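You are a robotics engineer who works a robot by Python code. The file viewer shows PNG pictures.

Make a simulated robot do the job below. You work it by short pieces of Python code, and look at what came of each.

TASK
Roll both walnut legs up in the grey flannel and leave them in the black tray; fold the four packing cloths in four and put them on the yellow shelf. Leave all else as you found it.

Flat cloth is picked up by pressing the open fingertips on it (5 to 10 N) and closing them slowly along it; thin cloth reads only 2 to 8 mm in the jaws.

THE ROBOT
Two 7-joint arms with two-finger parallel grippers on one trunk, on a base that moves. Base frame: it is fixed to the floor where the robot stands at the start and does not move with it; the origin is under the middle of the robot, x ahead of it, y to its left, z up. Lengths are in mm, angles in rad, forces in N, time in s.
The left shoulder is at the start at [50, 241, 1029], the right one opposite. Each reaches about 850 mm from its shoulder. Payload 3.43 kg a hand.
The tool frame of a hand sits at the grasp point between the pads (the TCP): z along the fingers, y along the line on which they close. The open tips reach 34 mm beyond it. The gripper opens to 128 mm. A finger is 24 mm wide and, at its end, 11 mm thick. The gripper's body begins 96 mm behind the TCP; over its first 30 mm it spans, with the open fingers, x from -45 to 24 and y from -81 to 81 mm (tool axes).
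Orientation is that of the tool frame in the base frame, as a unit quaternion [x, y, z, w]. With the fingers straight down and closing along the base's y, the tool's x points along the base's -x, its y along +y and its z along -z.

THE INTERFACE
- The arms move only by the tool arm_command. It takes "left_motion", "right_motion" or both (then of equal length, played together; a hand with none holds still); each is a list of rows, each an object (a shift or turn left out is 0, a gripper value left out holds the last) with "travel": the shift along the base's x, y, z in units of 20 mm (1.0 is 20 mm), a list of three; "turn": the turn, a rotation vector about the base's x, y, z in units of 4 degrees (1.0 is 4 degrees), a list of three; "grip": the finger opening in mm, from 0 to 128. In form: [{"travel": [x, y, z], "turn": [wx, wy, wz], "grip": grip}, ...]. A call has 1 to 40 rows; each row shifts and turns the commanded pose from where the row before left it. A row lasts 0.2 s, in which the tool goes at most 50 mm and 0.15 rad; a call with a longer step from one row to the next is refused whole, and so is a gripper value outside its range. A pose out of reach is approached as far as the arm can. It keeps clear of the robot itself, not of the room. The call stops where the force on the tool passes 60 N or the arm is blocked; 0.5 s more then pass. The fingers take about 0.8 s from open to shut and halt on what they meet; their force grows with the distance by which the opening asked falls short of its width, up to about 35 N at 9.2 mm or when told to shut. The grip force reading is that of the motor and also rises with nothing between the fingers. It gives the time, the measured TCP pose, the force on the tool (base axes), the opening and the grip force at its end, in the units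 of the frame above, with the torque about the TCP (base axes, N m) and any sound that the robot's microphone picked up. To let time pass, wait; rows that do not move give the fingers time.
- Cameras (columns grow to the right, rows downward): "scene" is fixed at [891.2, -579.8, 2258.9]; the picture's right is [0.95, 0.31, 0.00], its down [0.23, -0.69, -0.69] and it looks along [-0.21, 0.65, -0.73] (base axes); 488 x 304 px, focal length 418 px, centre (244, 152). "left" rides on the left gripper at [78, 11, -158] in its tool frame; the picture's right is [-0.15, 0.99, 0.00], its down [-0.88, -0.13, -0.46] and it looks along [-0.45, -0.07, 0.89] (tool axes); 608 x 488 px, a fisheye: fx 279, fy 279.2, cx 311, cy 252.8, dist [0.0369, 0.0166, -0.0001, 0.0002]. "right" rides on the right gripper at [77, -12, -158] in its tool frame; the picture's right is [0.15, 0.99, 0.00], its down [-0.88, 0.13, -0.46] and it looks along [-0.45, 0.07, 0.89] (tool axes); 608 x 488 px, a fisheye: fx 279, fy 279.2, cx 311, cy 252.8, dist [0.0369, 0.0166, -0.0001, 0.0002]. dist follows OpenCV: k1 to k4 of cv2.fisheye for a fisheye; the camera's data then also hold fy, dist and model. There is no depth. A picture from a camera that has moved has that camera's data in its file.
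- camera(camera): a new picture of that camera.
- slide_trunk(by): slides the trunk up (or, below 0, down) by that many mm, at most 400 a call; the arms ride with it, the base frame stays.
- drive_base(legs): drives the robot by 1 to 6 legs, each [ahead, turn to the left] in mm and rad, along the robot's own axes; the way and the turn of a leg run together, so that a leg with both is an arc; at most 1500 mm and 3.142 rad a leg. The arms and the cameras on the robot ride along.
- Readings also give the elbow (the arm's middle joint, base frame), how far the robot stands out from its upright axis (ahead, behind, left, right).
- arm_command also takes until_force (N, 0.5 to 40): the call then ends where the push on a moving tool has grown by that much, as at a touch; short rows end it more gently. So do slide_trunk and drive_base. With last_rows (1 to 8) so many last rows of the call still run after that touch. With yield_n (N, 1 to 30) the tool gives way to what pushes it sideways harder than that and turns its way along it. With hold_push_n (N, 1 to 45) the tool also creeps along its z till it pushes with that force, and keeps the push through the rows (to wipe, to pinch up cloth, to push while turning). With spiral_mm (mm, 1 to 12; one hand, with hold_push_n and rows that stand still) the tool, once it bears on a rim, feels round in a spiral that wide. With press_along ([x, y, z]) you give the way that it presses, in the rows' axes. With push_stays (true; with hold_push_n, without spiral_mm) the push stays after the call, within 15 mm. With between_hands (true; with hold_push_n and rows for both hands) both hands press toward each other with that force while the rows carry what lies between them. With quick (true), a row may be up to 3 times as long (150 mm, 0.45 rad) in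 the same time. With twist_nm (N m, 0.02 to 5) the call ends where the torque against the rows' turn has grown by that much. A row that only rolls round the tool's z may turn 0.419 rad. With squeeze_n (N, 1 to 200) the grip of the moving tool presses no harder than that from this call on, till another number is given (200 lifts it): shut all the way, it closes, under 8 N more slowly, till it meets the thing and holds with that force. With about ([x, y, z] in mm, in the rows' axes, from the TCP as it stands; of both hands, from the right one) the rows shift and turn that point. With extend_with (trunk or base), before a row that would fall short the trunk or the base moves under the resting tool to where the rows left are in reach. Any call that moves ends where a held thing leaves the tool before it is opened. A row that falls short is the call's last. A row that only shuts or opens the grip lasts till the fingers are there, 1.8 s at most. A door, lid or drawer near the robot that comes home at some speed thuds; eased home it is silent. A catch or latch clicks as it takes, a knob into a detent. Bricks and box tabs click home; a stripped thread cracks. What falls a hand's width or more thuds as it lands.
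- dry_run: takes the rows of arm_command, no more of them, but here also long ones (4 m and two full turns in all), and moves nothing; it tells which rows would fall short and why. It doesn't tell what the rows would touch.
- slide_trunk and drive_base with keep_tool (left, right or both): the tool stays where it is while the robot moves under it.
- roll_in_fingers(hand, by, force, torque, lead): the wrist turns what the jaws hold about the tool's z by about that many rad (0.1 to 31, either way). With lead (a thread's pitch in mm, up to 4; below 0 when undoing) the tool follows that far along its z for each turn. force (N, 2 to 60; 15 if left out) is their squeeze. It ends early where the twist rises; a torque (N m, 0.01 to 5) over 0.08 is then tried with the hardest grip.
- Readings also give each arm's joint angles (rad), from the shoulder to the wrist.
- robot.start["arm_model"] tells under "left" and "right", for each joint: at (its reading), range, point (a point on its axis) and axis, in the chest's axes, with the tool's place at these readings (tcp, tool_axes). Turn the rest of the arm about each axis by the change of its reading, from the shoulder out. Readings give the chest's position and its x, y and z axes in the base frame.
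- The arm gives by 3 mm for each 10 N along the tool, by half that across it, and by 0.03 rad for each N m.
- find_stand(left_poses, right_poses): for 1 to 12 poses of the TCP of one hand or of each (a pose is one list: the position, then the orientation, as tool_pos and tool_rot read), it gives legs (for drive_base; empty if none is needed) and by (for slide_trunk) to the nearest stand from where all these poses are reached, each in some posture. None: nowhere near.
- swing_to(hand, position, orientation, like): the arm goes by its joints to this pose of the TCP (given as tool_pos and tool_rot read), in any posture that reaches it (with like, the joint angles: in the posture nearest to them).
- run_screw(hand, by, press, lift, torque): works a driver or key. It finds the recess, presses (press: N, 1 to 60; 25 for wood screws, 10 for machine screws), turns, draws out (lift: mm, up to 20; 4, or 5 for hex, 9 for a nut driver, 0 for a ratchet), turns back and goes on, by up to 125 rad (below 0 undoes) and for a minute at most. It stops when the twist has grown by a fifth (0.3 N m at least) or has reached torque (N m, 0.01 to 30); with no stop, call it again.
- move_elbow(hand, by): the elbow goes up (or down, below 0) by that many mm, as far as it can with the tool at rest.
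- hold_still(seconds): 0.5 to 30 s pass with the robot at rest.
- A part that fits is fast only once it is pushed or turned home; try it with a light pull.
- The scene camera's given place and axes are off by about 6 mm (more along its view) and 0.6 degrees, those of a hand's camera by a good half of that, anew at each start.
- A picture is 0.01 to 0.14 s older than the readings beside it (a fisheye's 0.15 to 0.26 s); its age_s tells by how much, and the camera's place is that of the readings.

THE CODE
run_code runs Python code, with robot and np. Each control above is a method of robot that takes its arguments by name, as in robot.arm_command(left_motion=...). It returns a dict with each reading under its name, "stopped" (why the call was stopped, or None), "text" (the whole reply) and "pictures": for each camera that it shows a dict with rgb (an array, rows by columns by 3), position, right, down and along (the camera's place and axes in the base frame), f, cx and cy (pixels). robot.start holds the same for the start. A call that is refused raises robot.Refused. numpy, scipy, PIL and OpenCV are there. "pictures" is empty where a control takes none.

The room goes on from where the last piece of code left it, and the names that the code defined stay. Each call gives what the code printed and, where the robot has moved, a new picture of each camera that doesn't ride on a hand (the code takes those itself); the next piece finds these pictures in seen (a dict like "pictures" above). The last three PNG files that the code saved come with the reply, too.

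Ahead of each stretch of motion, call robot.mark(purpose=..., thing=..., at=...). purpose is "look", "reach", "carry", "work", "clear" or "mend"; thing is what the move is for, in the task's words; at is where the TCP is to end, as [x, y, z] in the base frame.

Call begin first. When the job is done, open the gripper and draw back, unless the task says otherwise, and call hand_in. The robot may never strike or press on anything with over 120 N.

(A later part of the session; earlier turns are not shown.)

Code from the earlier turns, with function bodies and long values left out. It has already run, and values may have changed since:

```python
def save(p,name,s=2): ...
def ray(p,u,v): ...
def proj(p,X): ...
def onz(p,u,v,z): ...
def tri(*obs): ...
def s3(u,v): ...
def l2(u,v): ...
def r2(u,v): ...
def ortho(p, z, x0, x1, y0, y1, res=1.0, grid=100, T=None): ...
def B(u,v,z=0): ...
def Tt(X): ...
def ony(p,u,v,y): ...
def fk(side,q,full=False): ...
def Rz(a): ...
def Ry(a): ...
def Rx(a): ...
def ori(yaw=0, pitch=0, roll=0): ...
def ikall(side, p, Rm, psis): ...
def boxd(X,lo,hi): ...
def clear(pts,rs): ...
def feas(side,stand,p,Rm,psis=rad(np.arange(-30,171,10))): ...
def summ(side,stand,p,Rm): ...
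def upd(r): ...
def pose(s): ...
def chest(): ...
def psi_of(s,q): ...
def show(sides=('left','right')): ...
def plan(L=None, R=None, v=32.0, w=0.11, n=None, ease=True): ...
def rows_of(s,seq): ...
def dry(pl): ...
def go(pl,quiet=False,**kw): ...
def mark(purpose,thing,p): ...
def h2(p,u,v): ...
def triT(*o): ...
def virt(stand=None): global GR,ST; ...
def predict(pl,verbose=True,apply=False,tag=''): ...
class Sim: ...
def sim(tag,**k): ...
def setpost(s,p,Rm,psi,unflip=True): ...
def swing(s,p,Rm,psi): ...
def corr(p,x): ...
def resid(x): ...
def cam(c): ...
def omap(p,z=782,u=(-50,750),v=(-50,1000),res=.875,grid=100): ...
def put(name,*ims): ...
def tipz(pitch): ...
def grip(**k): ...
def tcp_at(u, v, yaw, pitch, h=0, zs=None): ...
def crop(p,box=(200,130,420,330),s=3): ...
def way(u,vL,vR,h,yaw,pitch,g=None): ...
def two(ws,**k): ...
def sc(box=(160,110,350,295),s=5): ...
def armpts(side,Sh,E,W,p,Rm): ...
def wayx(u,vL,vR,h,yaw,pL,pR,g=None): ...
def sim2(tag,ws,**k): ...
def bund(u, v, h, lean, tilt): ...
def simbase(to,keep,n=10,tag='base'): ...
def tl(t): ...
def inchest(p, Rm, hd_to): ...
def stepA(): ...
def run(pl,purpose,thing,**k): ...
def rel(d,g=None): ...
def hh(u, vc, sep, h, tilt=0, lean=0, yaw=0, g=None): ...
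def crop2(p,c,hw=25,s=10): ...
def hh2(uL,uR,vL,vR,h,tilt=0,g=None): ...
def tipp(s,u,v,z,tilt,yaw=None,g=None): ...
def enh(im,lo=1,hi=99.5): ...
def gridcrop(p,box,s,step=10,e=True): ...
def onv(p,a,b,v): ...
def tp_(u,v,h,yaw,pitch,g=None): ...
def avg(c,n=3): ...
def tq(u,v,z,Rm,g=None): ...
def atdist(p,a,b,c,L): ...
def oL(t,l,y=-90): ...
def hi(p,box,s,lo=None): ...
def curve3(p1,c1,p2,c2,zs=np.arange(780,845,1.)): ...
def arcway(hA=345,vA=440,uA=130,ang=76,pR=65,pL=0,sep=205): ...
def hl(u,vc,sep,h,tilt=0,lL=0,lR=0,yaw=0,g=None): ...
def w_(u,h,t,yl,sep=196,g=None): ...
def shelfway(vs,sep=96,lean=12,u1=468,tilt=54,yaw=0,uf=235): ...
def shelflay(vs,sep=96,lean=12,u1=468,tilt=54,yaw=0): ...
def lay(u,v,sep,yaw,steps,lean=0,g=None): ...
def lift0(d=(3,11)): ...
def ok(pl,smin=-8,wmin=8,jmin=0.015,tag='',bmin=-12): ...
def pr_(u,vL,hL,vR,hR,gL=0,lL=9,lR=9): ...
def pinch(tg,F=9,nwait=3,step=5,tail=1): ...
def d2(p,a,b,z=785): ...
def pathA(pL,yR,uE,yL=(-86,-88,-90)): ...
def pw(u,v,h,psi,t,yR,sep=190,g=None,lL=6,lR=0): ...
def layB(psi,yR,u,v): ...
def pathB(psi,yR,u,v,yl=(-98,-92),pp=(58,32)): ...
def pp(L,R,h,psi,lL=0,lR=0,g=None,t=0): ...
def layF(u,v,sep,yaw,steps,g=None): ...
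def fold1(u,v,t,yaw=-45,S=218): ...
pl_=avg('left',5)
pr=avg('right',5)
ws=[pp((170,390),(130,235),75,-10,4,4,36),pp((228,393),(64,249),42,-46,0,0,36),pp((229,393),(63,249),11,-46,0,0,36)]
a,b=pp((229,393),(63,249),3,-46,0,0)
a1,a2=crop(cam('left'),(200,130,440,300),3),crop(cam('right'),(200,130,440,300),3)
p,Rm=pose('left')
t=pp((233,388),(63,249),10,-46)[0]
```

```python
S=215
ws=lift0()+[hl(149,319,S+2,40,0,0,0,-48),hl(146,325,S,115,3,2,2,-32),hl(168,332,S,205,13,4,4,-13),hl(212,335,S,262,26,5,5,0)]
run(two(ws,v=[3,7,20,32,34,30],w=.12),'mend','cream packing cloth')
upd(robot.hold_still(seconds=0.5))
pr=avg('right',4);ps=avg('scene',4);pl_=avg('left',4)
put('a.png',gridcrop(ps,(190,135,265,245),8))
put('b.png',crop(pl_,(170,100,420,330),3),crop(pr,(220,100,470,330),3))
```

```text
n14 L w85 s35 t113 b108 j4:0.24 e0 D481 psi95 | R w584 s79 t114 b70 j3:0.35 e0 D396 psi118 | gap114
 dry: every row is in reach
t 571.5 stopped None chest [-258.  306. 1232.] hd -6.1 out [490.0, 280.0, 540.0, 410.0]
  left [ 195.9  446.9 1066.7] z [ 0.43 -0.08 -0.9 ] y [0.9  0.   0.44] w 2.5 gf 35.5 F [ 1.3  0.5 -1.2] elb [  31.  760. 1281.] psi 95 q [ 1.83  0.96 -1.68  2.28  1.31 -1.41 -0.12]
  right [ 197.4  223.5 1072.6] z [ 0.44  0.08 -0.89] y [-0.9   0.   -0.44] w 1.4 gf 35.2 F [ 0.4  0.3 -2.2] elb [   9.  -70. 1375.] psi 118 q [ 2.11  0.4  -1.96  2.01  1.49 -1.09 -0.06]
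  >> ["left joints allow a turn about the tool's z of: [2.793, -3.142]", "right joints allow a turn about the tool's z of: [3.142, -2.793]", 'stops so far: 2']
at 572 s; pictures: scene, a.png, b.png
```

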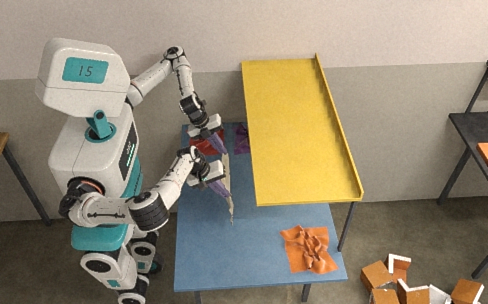

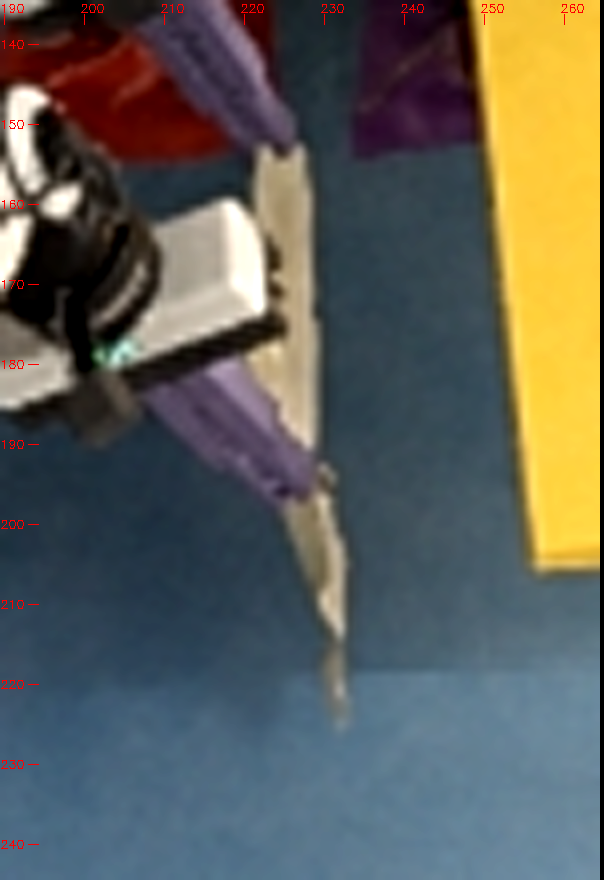

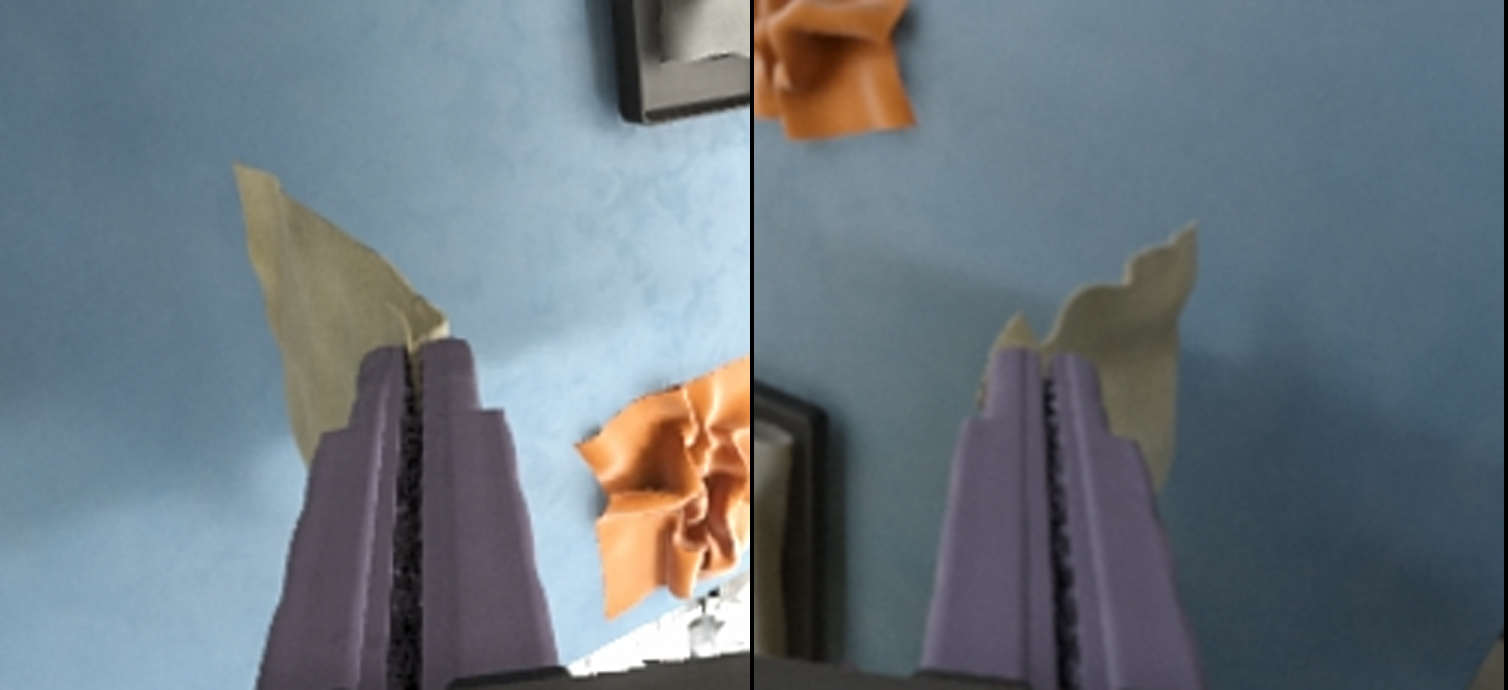

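```python
ws=[hl(290,335,S,226,42,5,5),hl(278,335,S,192,38,5,5),hl(198,335,S,114,22,4,4),hl(113,335,S,42,4,3,3),hl(74,335,S,28,-6,2,2),hl(82,335,S,13,-8,2,2)]
run(two(ws,v=[26,18,30,30,18,10]),'mend','cream packing cloth',quiet=True)
ws=[hl(82,335,S,14,-8,2,2,0,40),hl(84,335,S+2,44,-5,1,1,0,40),hl(168,335,224,75,0,0,0,0,44)]
run(two(ws,v=[.4,18,30]),'reach','cream packing cloth')
pl_=avg('left',5);pr=avg('right',5)
put('b.png',omap(pl_,784,(20,330),(330,490),.3,20),omap(pr,784,(20,330),(180,340),.3,20))
```

```text
n18 L w86 s34 t115 b84 j4:0.26 e0 D359 psi100 | R w645 s34 t115 b83 j3:0.38 e0 D423 psi115 | gap130
 dry: every row is in reach
          n10 L w116 s85 t116 b93 j4:0.39 e0 D379 psi99 | R w640 s86 t115 b82 j3:0.42 e0 D447 psi115 | gap120
 dry: every row is in reach
t 579.2 stopped None chest [-258.  306. 1231.] hd -6.1 out [500.0, 280.0, 510.0, 360.0]
  left [167.8 446.8 889.9] z [-0.  0. -1.] y [ 1.  0. -0.] w 44.6 gf 0.1 F [ 1.1  0.1 -1.4] elb [  72.  717. 1213.] psi 99 q [ 1.52  0.78 -1.85  1.94  1.42 -1.29 -0.28]
  right [168.1 223.  890.3] z [-0. -0. -1.] y [-1.  0.  0.] w 43.6 gf 0.1 F [-1.1 -0.2 -1.6] elb [  64.  -22. 1265.] psi 116 q [ 1.71  0.22 -2.09  1.63  1.7  -1.09 -0.33]
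  >> ["left joints allow a turn about the tool's z of: [2.618, -3.316]", "right joints allow a turn about the tool's z of: [3.491, -2.618]", 'stops so far: 2']
at 579 s; pictures: scene, b.png
```

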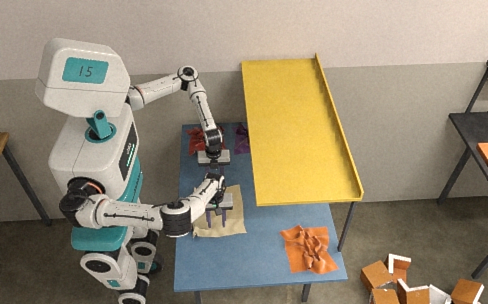

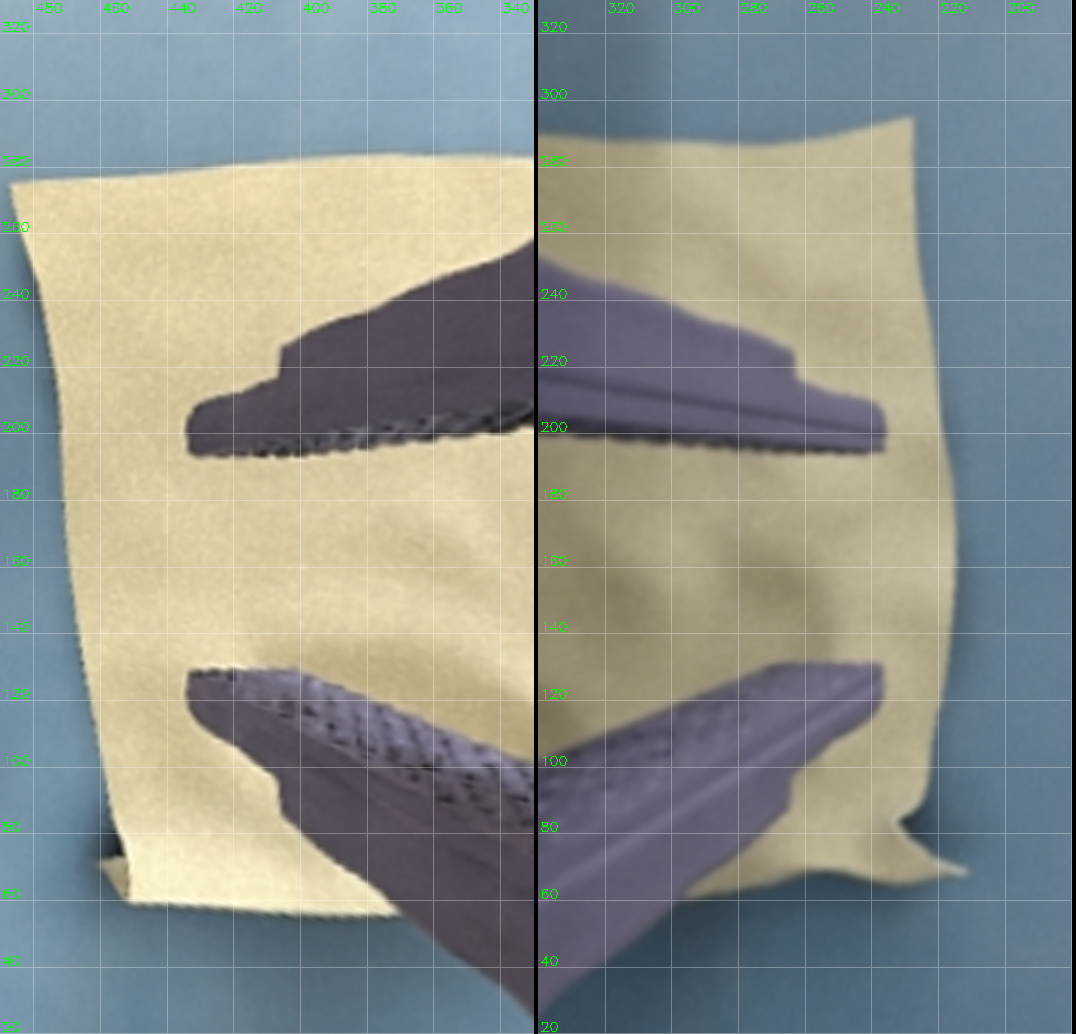

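```python
run(two([hl(166.5,341.5,217.5,8,0,0,0,3.4,46)],v=24),'reach','cream packing cloth',quiet=True)
a,b=hl(166.5,341.5,217.5,1,0,0,0,3.4)
pinch({'left':a[0],'right':b[0]},F=10)
put('a.png',crop(avg('left'),(180,130,460,300),3),crop(avg('right'),(180,130,460,300),3))
```

```text
n5 L w128 s87 t119 b137 j4:0.58 e0 D394 psi101 | R w630 s85 t119 b72 j3:0.42 e0 D474 psi116 | gap114
 dry: every row is in reach
t 589.3 stopped None chest [-260.  306. 1232.] hd -6.1 out [500.0, 280.0, 500.0, 340.0]
  left [160.6 449.1 815.6] z [ 0.01 -0.   -1.  ] y [1.   0.06 0.01] w 4.7 gf 6.3 F [-0.4 -0.6 10.9] elb [  72.  708. 1177.] psi 101 q [ 1.37  0.74 -1.92  1.85  1.26 -1.15 -0.2 ]
  right [173.9 233.9 815.7] z [ 0.01  0.   -1.  ] y [-1.   -0.06 -0.01] w 5.0 gf 6.9 F [ 1.2 -1.6  8.4] elb [  70.    0. 1211.] psi 114 q [ 1.54  0.14 -2.13  1.48  1.58 -1.   -0.39]
  >> ["left joints allow a turn about the tool's z of: [2.793, -3.316]", "right joints allow a turn about the tool's z of: [3.316, -2.618]", 'stops so far: 2']
at 589 s; pictures: scene, a.png
```

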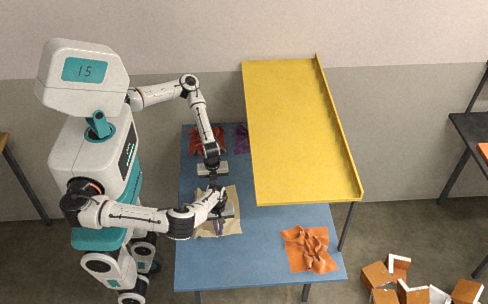

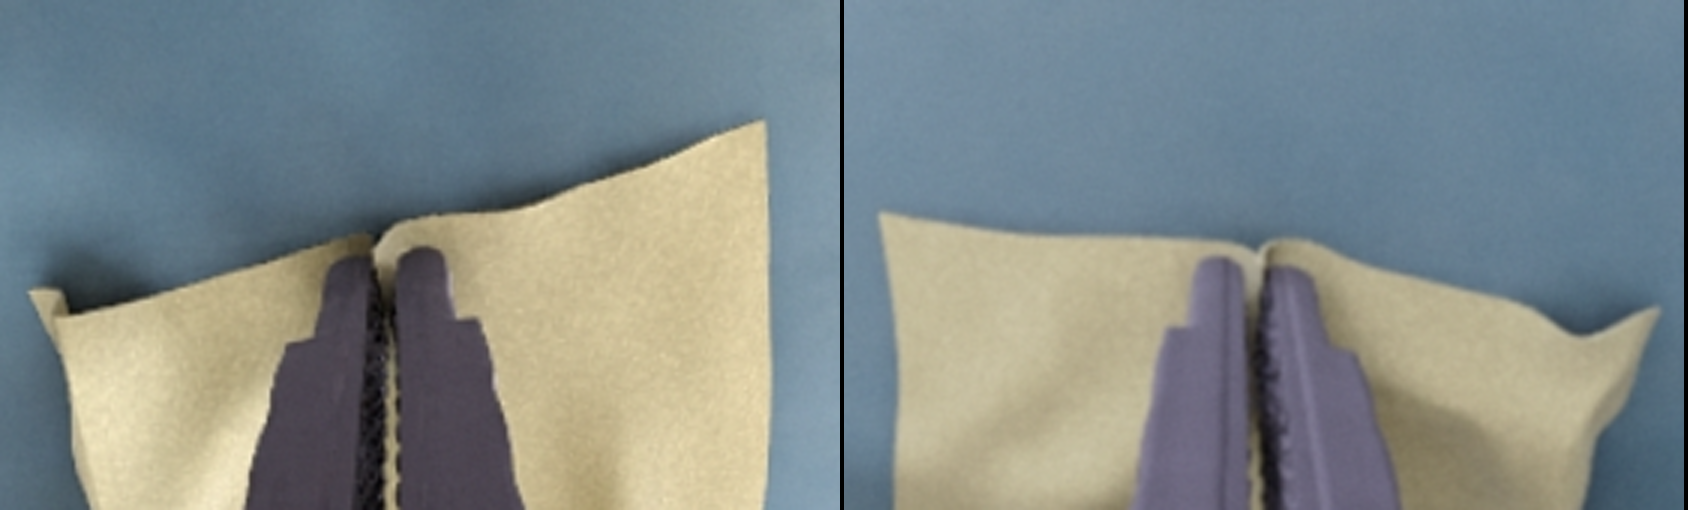

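```python
S=216
ws=lift0()+[hl(170,338,S,70,2,0,0,-2),hl(198,303,S,156,16,0,0,-26)]
run(two(ws,v=[3,7,26,26],w=.11),'work','cream packing cloth')
pl_=avg('left');pr=avg('right');ps=avg('scene',4)
put('a.png',gridcrop(pl_,(230,130,350,260),6),gridcrop(pr,(280,130,400,260),6))
put('b.png',gridcrop(ps,(190,165,260,255),10))
```

```text
n11 L w123 s34 t112 b136 j4:0.53 e0 D398 psi98 | R w624 s95 t112 b72 j3:0.44 e0 D478 psi120 | gap110
 dry: every row is in reach
t 592.0 stopped None chest [-258.  306. 1232.] hd -6.1 out [520.0, 280.0, 500.0, 360.0]
  left [237.  405.1 963.9] z [ 0.25 -0.11 -0.96] y [ 0.87 -0.42  0.27] w 2.5 gf 34.9 F [ 2.8  0.  -0.7] elb [  76.  710. 1243.] psi 98 q [ 1.63  0.75 -1.78  1.93  1.33 -1.22 -0.68]
  right [141.9 208.9 964.1] z [ 0.24 -0.12 -0.96] y [-0.87  0.42 -0.27] w 2.5 gf 34.4 F [ 1.2  0.5 -0.8] elb [  47.  -26. 1333.] psi 120 q [ 1.94  0.24 -2.07  1.98  1.5  -1.19  0.5 ]
  >> ["left joints allow a turn about the tool's z of: [2.269, -3.665]", "right joints allow a turn about the tool's z of: [2.443, -3.491]", 'stops so far: 2']
at 592 s; pictures: scene, a.png, b.png
```

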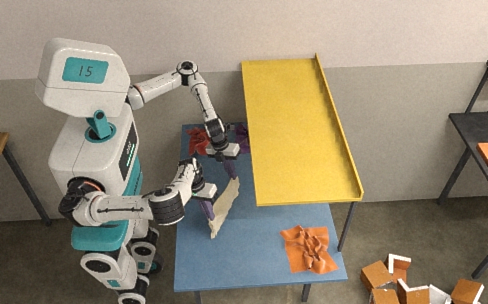

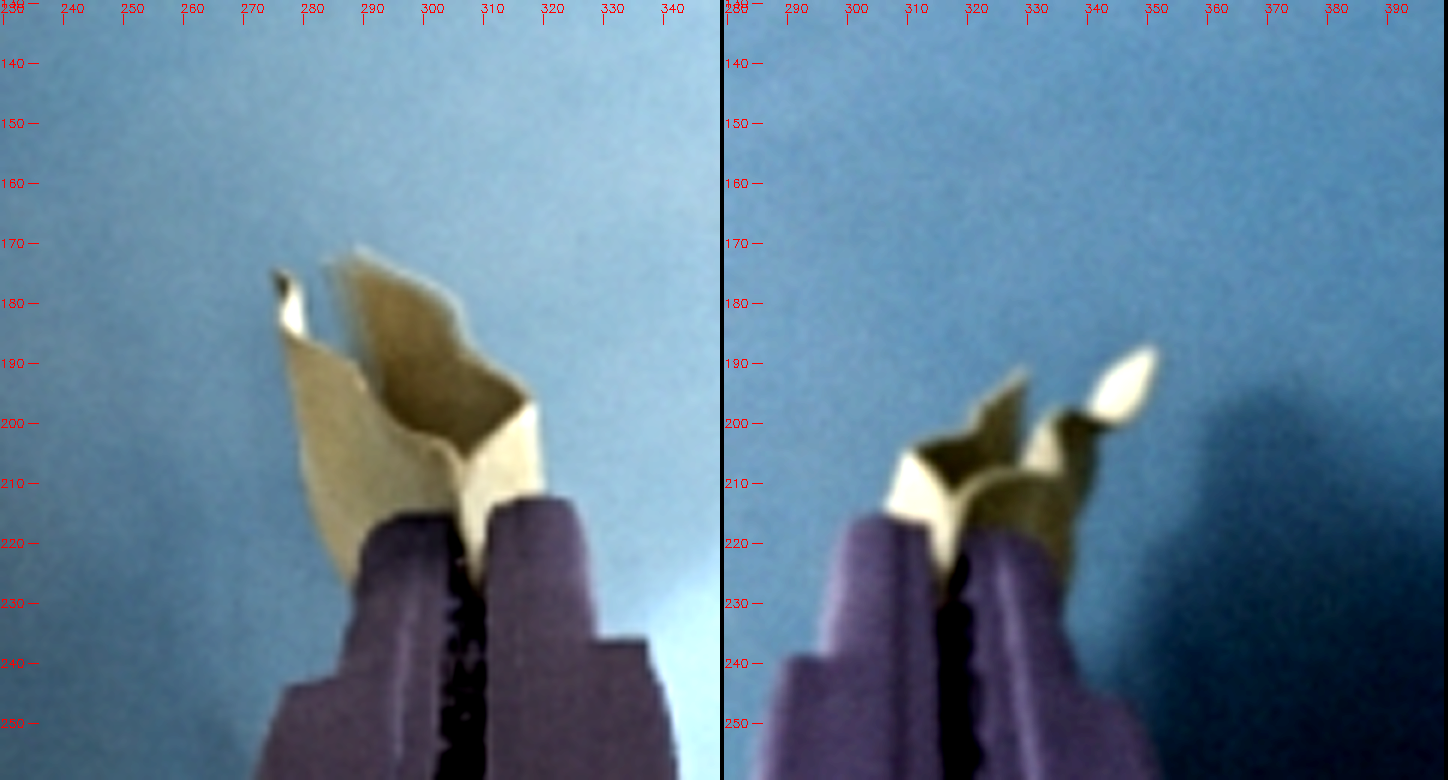

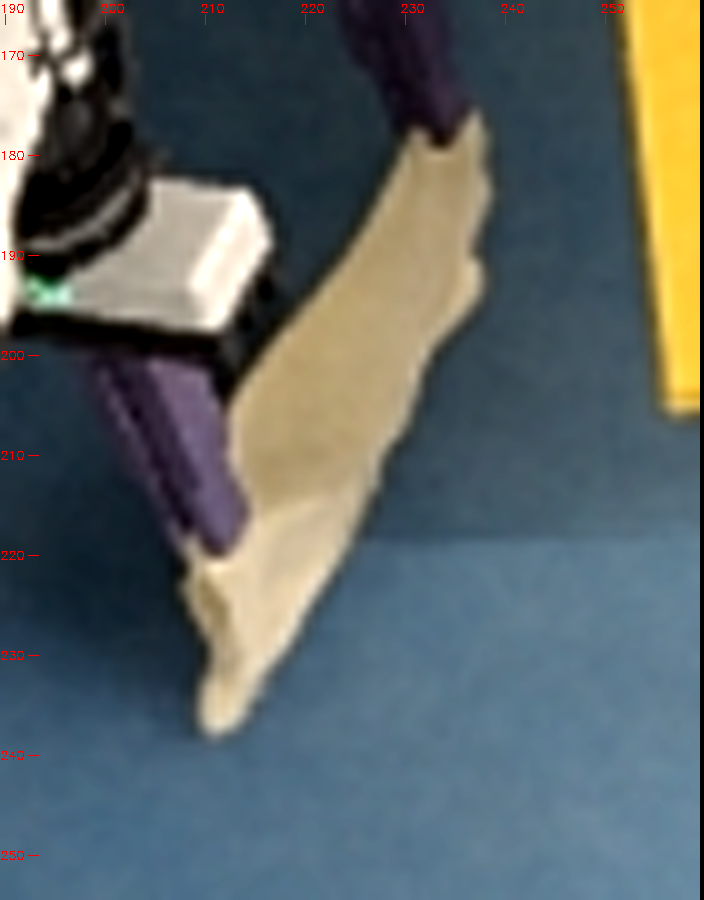

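```python
show()
import inspect
ps=cam('scene'); put('s.png',ps['rgb'])
```

```text
t 592.0 stopped None chest [-258.  306. 1232.] hd -6.1 out [520.0, 280.0, 500.0, 360.0]
  left [237.  405.1 963.9] z [ 0.25 -0.11 -0.96] y [ 0.87 -0.42  0.27] w 2.5 gf 34.9 F [ 2.8  0.  -0.7] elb [  76.  710. 1243.] psi 98 q [ 1.63  0.75 -1.78  1.93  1.33 -1.22 -0.68]
  right [141.9 208.9 964.1] z [ 0.24 -0.12 -0.96] y [-0.87  0.42 -0.27] w 2.5 gf 34.4 F [ 1.2  0.5 -0.8] elb [  47.  -26. 1333.] psi 120 q [ 1.94  0.24 -2.07  1.98  1.5  -1.19  0.5 ]
  >> ["left joints allow a turn about the tool's z of: [2.269, -3.665]", "right joints allow a turn about the tool's z of: [2.443, -3.491]", 'stops so far: 2']
at 595 s; pictures: s.png
```

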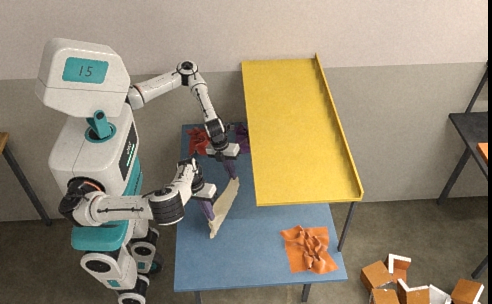

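```python
S=216
ws=lay(232,258,S,-45,[(0,138,26),(6,110,28),(58,58,28),(106,20,28),(122,12,28)])
pl=two(ws,v=[22,14,22,20,10])
run(pl,'work','cream packing cloth')
ps=cam('scene');pL=cam('left');pR=cam('right')
put('a.png',pL['rgb'],pR['rgb']);put('b.png',omap(ps,782,(0,450),(0,600),.6,50))
```

```text
n16 L w87 s3 t80 b126 j4:0.56 e0 D431 psi101 | R w505 s113 t80 b11 j2:0.08 e0 D417 psi119 | gap108
 dry: every row is in reach
t 600.6 stopped None chest [-258.  306. 1232.] hd -6.1 out [480.0, 280.0, 550.0, 300.0]
  left [210.5 432.6 822. ] z [ 0.33 -0.33 -0.88] y [ 0.63 -0.62  0.47] w 2.5 gf 35.4 F [ 2.3  1.6 -1. ] elb [  28.  758. 1166.] psi 101 q [ 1.26  0.94 -1.89  1.95  0.84 -0.71 -0.92]
  right [ 57.8 279.6 823.8] z [ 0.34 -0.33 -0.88] y [-0.62  0.62 -0.48] w 2.5 gf 34.9 F [-0.3 -1.3 -0.3] elb [  67.  105. 1167.] psi 102 q [ 1.39 -0.19 -2.12  1.77  1.08 -1.58  1.24]
  >> ["left joints allow a turn about the tool's z of: [2.618, -5.236]", "right joints allow a turn about the tool's z of: [2.094, -1.571]", 'stops so far: 2']
at 601 s; pictures: scene, a.png, b.png
```

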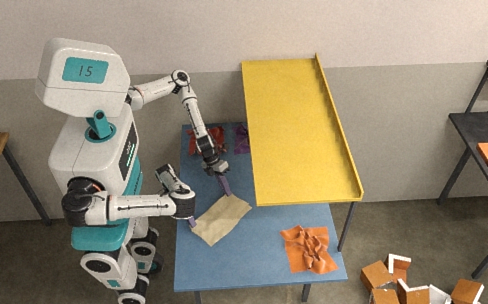

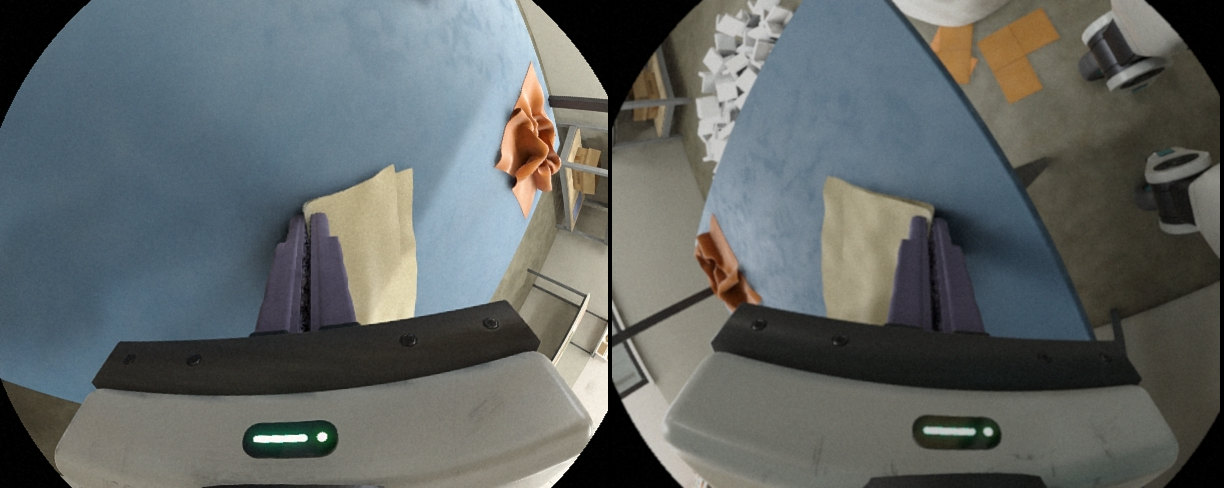

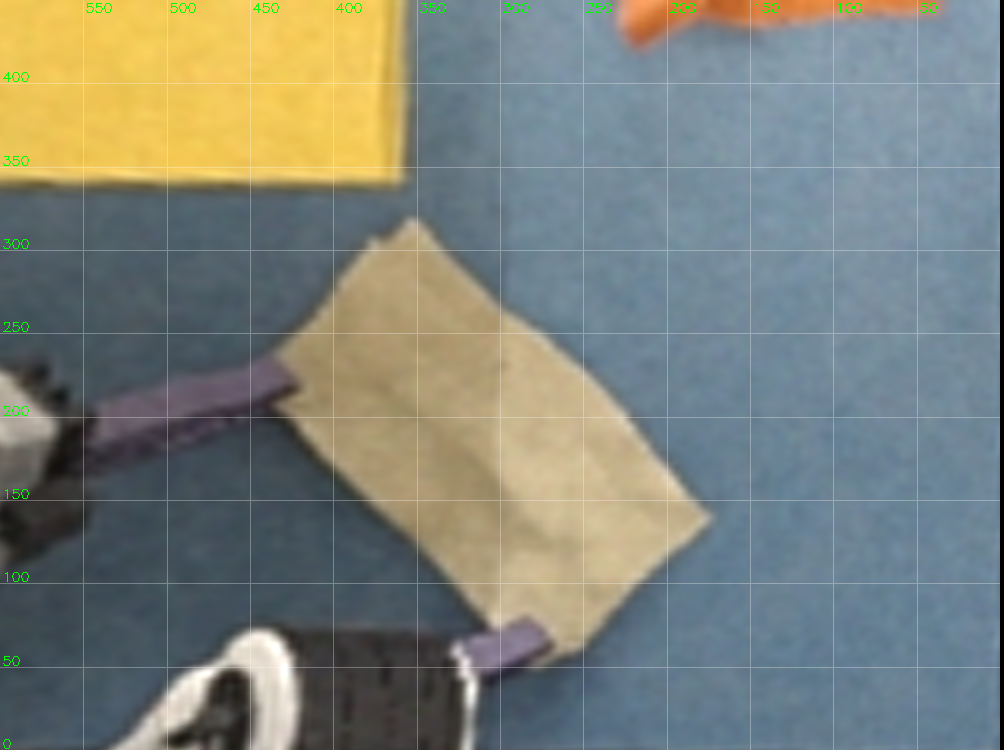

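```python
ws=lay(232,258,S,-45,[(122,14,28),(126,46,20)],g=22)+[hl(170,322,172,80,6,5,4,-15,44),hl(184,306,125,70,0,12,2,46,44)]
pl=two(ws,v=[8,14,24,24])
run(pl,'reach','cream packing cloth')
ps=cam('scene');pL=cam('left');pR=cam('right')
put('a.png',pL['rgb'],pR['rgb']);put('b.png',omap(pL,784,(0,400),(100,500),.66,50),omap(pR,784,(0,400),(100,500),.66,50))
```

```text
n20 L w87 s83 t82 b107 j4:0.42 e0 D383 psi89 | R w505 s19 t82 b10 j2:0.21 e0 D521 psi102 | gap68
 dry: every row is in reach
t 605.1 stopped None chest [-258.  306. 1232.] hd -6.1 out [590.0, 280.0, 480.0, 320.0]
  left [133.2 354.5 883.9] z [ 0.15 -0.15 -0.98] y [ 0.7   0.72 -0.01] w 44.3 gf 0.1 F [ 1.1  0.1 -1.9] elb [  84.  685. 1172.] psi 90 q [ 1.35  0.65 -1.74  2.1   1.1  -1.25  0.86]
  right [229.6 261.2 884.2] z [-0.02  0.02 -1.  ] y [-0.7  -0.72  0.  ] w 44.3 gf 0.0 F [-0.   0.2 -1. ] elb [  72.   18. 1206.] psi 102 q [ 1.5   0.09 -1.85  1.23  1.64 -1.27 -1.34]
  >> ["left joints allow a turn about the tool's z of: [4.189, -2.793]", "right joints allow a turn about the tool's z of: [4.363, -1.571]", 'stops so far: 2']
at 605 s; pictures: scene, a.png, b.png
```

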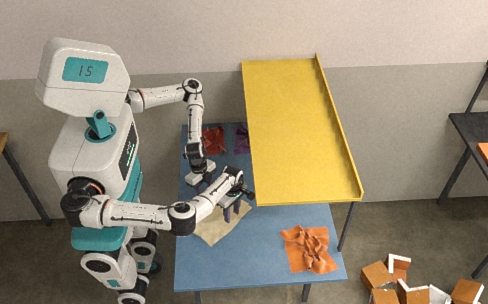

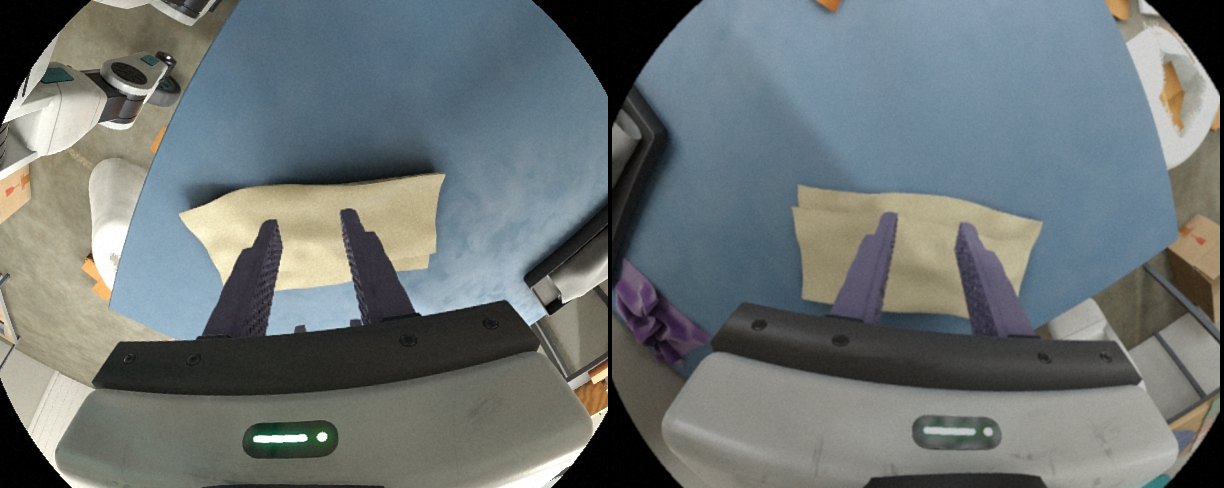

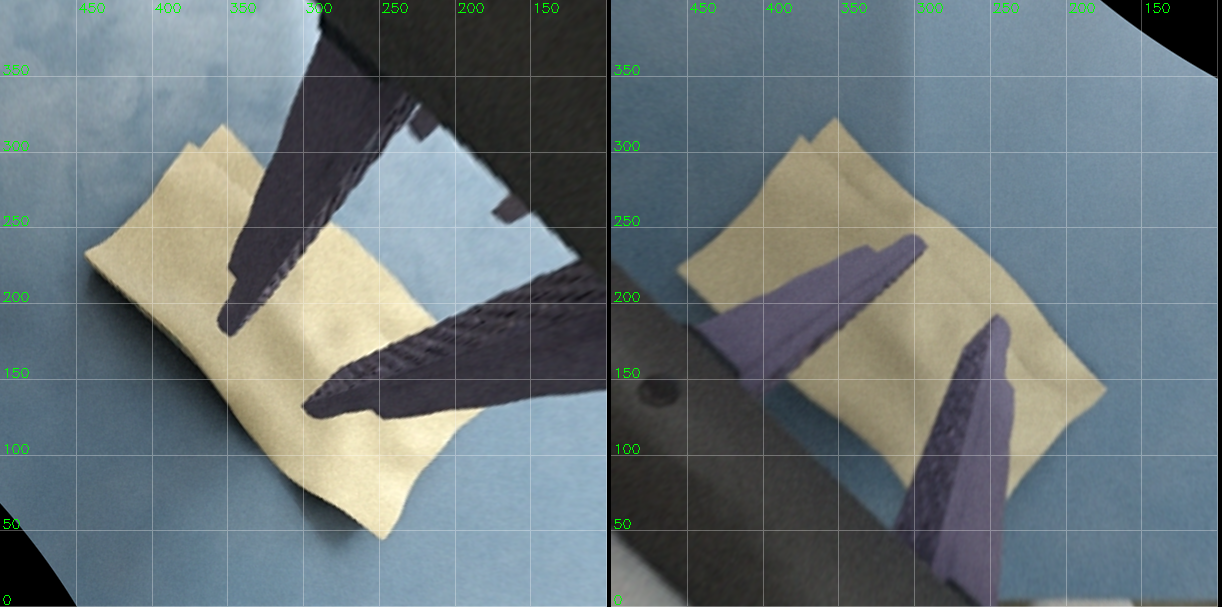

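```python
pR=avg('right',6);pL=avg('left',6)
im=omap(pR,783,(120,340),(150,400),.25,25)
put('a.png',hi(im) if 'hi' in globals() else im)
put('b.png',omap(pL,786,(20,260),(220,470),.25,25))
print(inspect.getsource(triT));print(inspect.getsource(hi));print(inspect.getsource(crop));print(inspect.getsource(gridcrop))
```

```text
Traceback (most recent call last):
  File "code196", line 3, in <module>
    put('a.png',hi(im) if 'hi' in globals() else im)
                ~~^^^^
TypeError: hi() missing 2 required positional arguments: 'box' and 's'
at 605 s; pictures: none, as the robot has not moved
```

```python
def con(im,lo=2,hi_=99.5):
    g=im.astype(float);a,b=np.percentile(g,lo),np.percentile(g,hi_)
    return np.clip((g-a)/(b-a)*255,0,255).astype(np.uint8)
im=omap(pR,783,(120,340),(150,400),.25,25)
put('a.png',con(im))
put('b.png',omap(pL,786,(20,260),(220,470),.25,25))
```

```text
at 605 s; pictures: a.png, b.png
```

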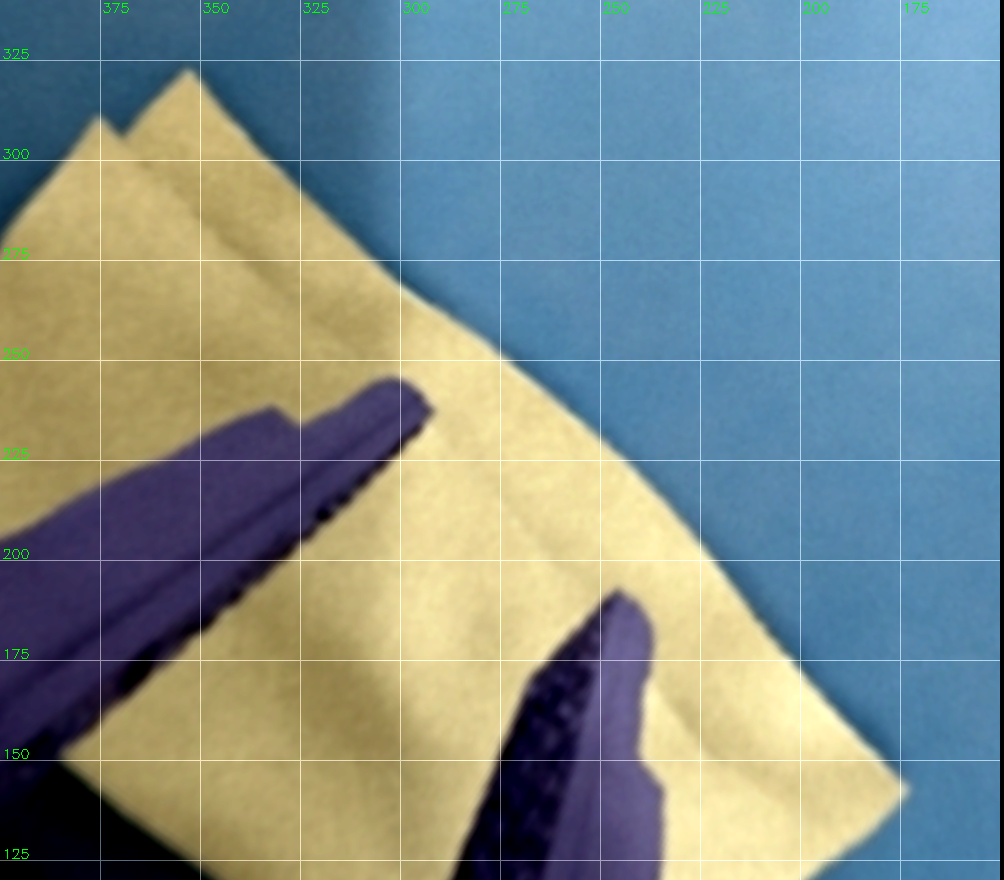

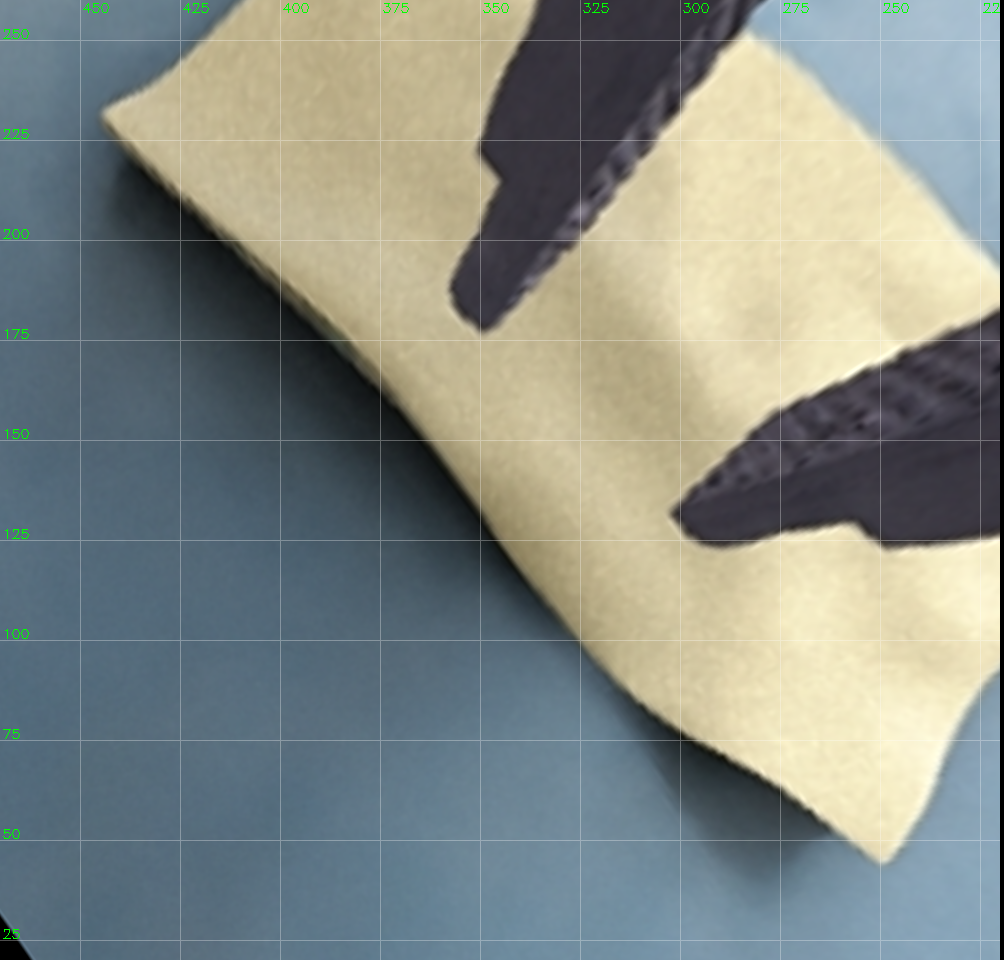

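```python
Lp,Rp=(144,345),(229,268)
ws=[pp(Lp,Rp,30,46,7,2,46),pp(Lp,Rp,11,46,6,2,46)]
run(two(ws,v=[16,9]),'reach','cream packing cloth')
pL=cam('left');pR=cam('right')
put('a.png',crop(pL,(170,120,470,340),2),crop(pR,(170,120,470,340),2))
put('b.png',con(omap(pR,783,(150,310),(190,350),.25,25)))
```

```text
n7 L w164 s141 t122 b109 j4:0.45 e0 D393 psi91 | R w569 s22 t122 b56 j2:0.44 e0 D539 psi101 | gap41
 dry: every row is in reach
t 606.8 stopped None chest [-258.  306. 1232.] hd -6.1 out [590.0, 280.0, 440.0, 300.0]
  left [141.9 346.5 825.9] z [ 0.07 -0.07 -1.  ] y [0.7  0.72 0.  ] w 44.3 gf 0.0 F [ 0.8 -0.9 -1.4] elb [  94.  650. 1144.] psi 90 q [ 1.26  0.52 -1.78  1.87  1.12 -1.25  0.78]
  right [230.7 267.3 826.2] z [-0.02  0.02 -1.  ] y [-0.7  -0.72  0.  ] w 44.3 gf 0.1 F [-0.1 -0.2  0.2] elb [  69.   37. 1169.] psi 100 q [ 1.39  0.04 -1.88  1.11  1.58 -1.2  -1.38]
  >> ["left joints allow a turn about the tool's z of: [4.014, -3.142]", "right joints allow a turn about the tool's z of: [4.363, -1.571]", 'stops so far: 2']
at 607 s; pictures: scene, a.png, b.png
```

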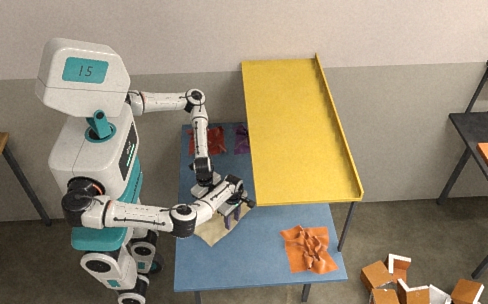

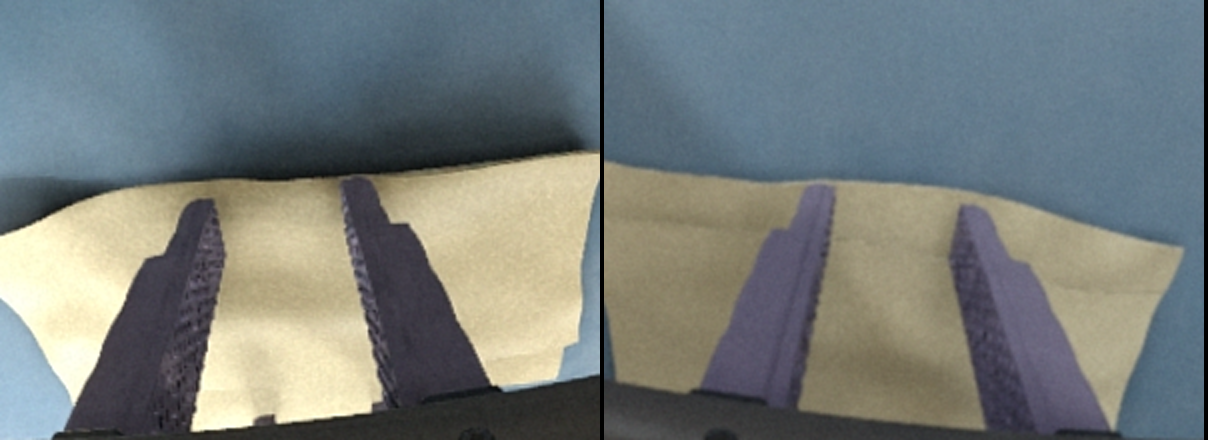

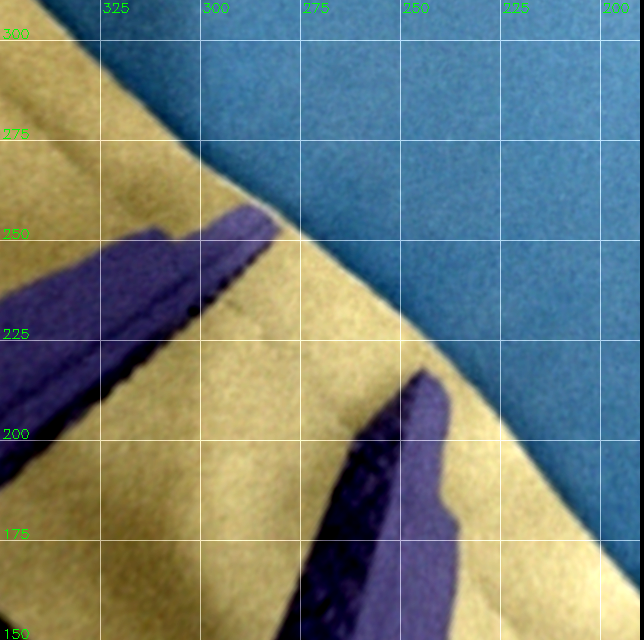

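```python
Lp,Rp=(144.5,344.5),(231,266.5)
t=pp(Lp,Rp,2,46,6,2)
mark('reach','cream packing cloth',t[0][0])
pinch({'left':t[0][0],'right':t[1][0]},F=10)
pL=cam('left');pR=cam('right')
put('a.png',crop(pL,(170,120,470,340),2),crop(pR,(170,120,470,340),2))
```

```text
t 616.2 stopped None chest [-260.  306. 1232.] hd -6.1 out [590.0, 280.0, 440.0, 300.0]
  left [141.8 346.3 816.5] z [ 0.08 -0.07 -0.99] y [ 0.69  0.72 -0.  ] w 2.2 gf 35.1 F [-0.5  1.3  9.5] elb [  92.  650. 1137.] psi 90 q [ 1.24  0.52 -1.78  1.85  1.1  -1.23  0.77]
  right [232.1 266.3 815.7] z [-0.02  0.02 -1.  ] y [-0.69 -0.72  0.  ] w 4.0 gf 4.2 F [-0.5 -2.6 10.6] elb [  67.   41. 1160.] psi 99 q [ 1.36  0.02 -1.87  1.07  1.56 -1.2  -1.4 ]
  >> ["left joints allow a turn about the tool's z of: [4.014, -3.142]", "right joints allow a turn about the tool's z of: [4.363, -1.571]", 'stops so far: 2']
at 616 s; pictures: scene, a.png
```

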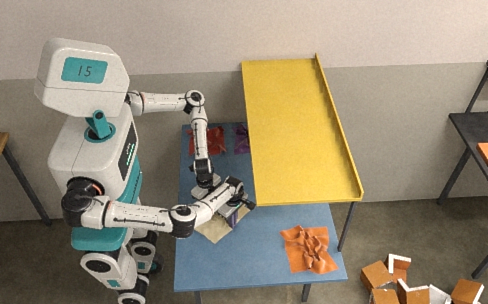

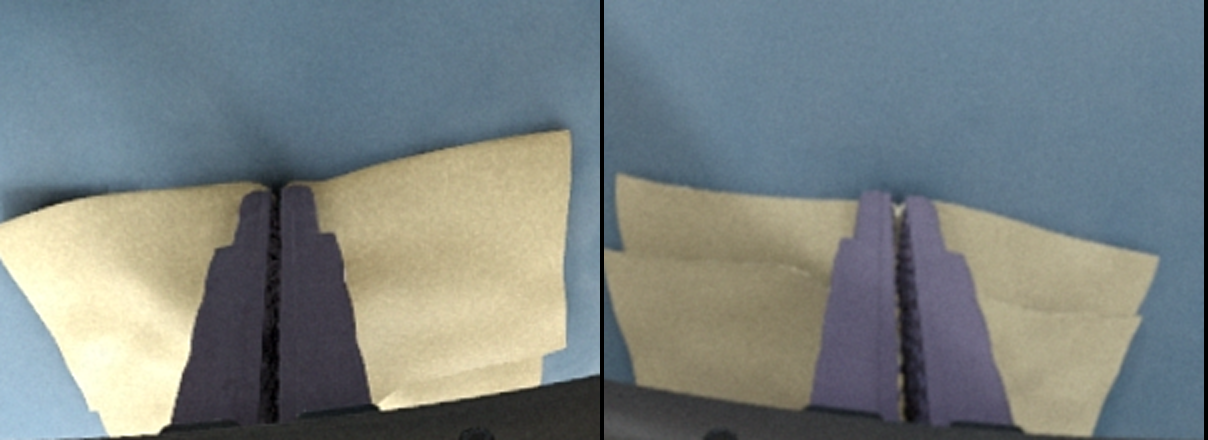

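```python
c=(np.array(Lp)+np.array(Rp))/2;print(c,np.linalg.norm(np.array(Lp)-Rp))
S2=114
ws=lift0()+[hl(c[0],c[1],S2,50,0,6,2,47,0),hl(c[0]-4,c[1],S2,110,0,6,3,47,0),hl(c[0]-8,c[1],S2,160,4,6,4,40,0)]
run(two(ws,v=[3,6,14,18,18]),'work','cream packing cloth')
ps=cam('scene');pL=cam('left');pR=cam('right')
put('a.png',crop(pL,(170,120,470,340),2),crop(pR,(170,120,470,340),2));put('b.png',crop(ps,(170,150,290,260),8))
```

```text
[187.75 305.5 ] 116.47424608041041
          n13 L w184 s104 t114 b113 j4:0.45 e0 D398 psi90 | R w569 s5 t113 b54 j2:0.43 e0 D545 psi98 | gap40
 dry: every row is in reach
t 619.3 stopped None chest [-258.  306. 1232.] hd -6.1 out [560.0, 280.0, 450.0, 360.0]
  left [139.9 351.3 969.5] z [ 0.12 -0.03 -0.99] y [0.77 0.64 0.07] w 2.2 gf 34.5 F [-0.7 -1.7 -0.2] elb [ 103.  659. 1216.] psi 90 q [ 1.51  0.56 -1.61  2.06  1.38 -1.51  0.73]
  right [215.7 258.3 969.8] z [ 0.    0.11 -0.99] y [-0.76 -0.64 -0.07] w 2.5 gf 34.0 F [ 1.9 -1.2 -3.2] elb [  65.  -24. 1241.] psi 97 q [ 1.61  0.24 -1.71  1.46  1.66 -1.35 -1.17]
  >> ["left joints allow a turn about the tool's z of: [3.665, -2.269]", "right joints allow a turn about the tool's z of: [4.189, -1.745]", 'stops so far: 2']
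at 619 s; pictures: scene, a.png, b.png
```

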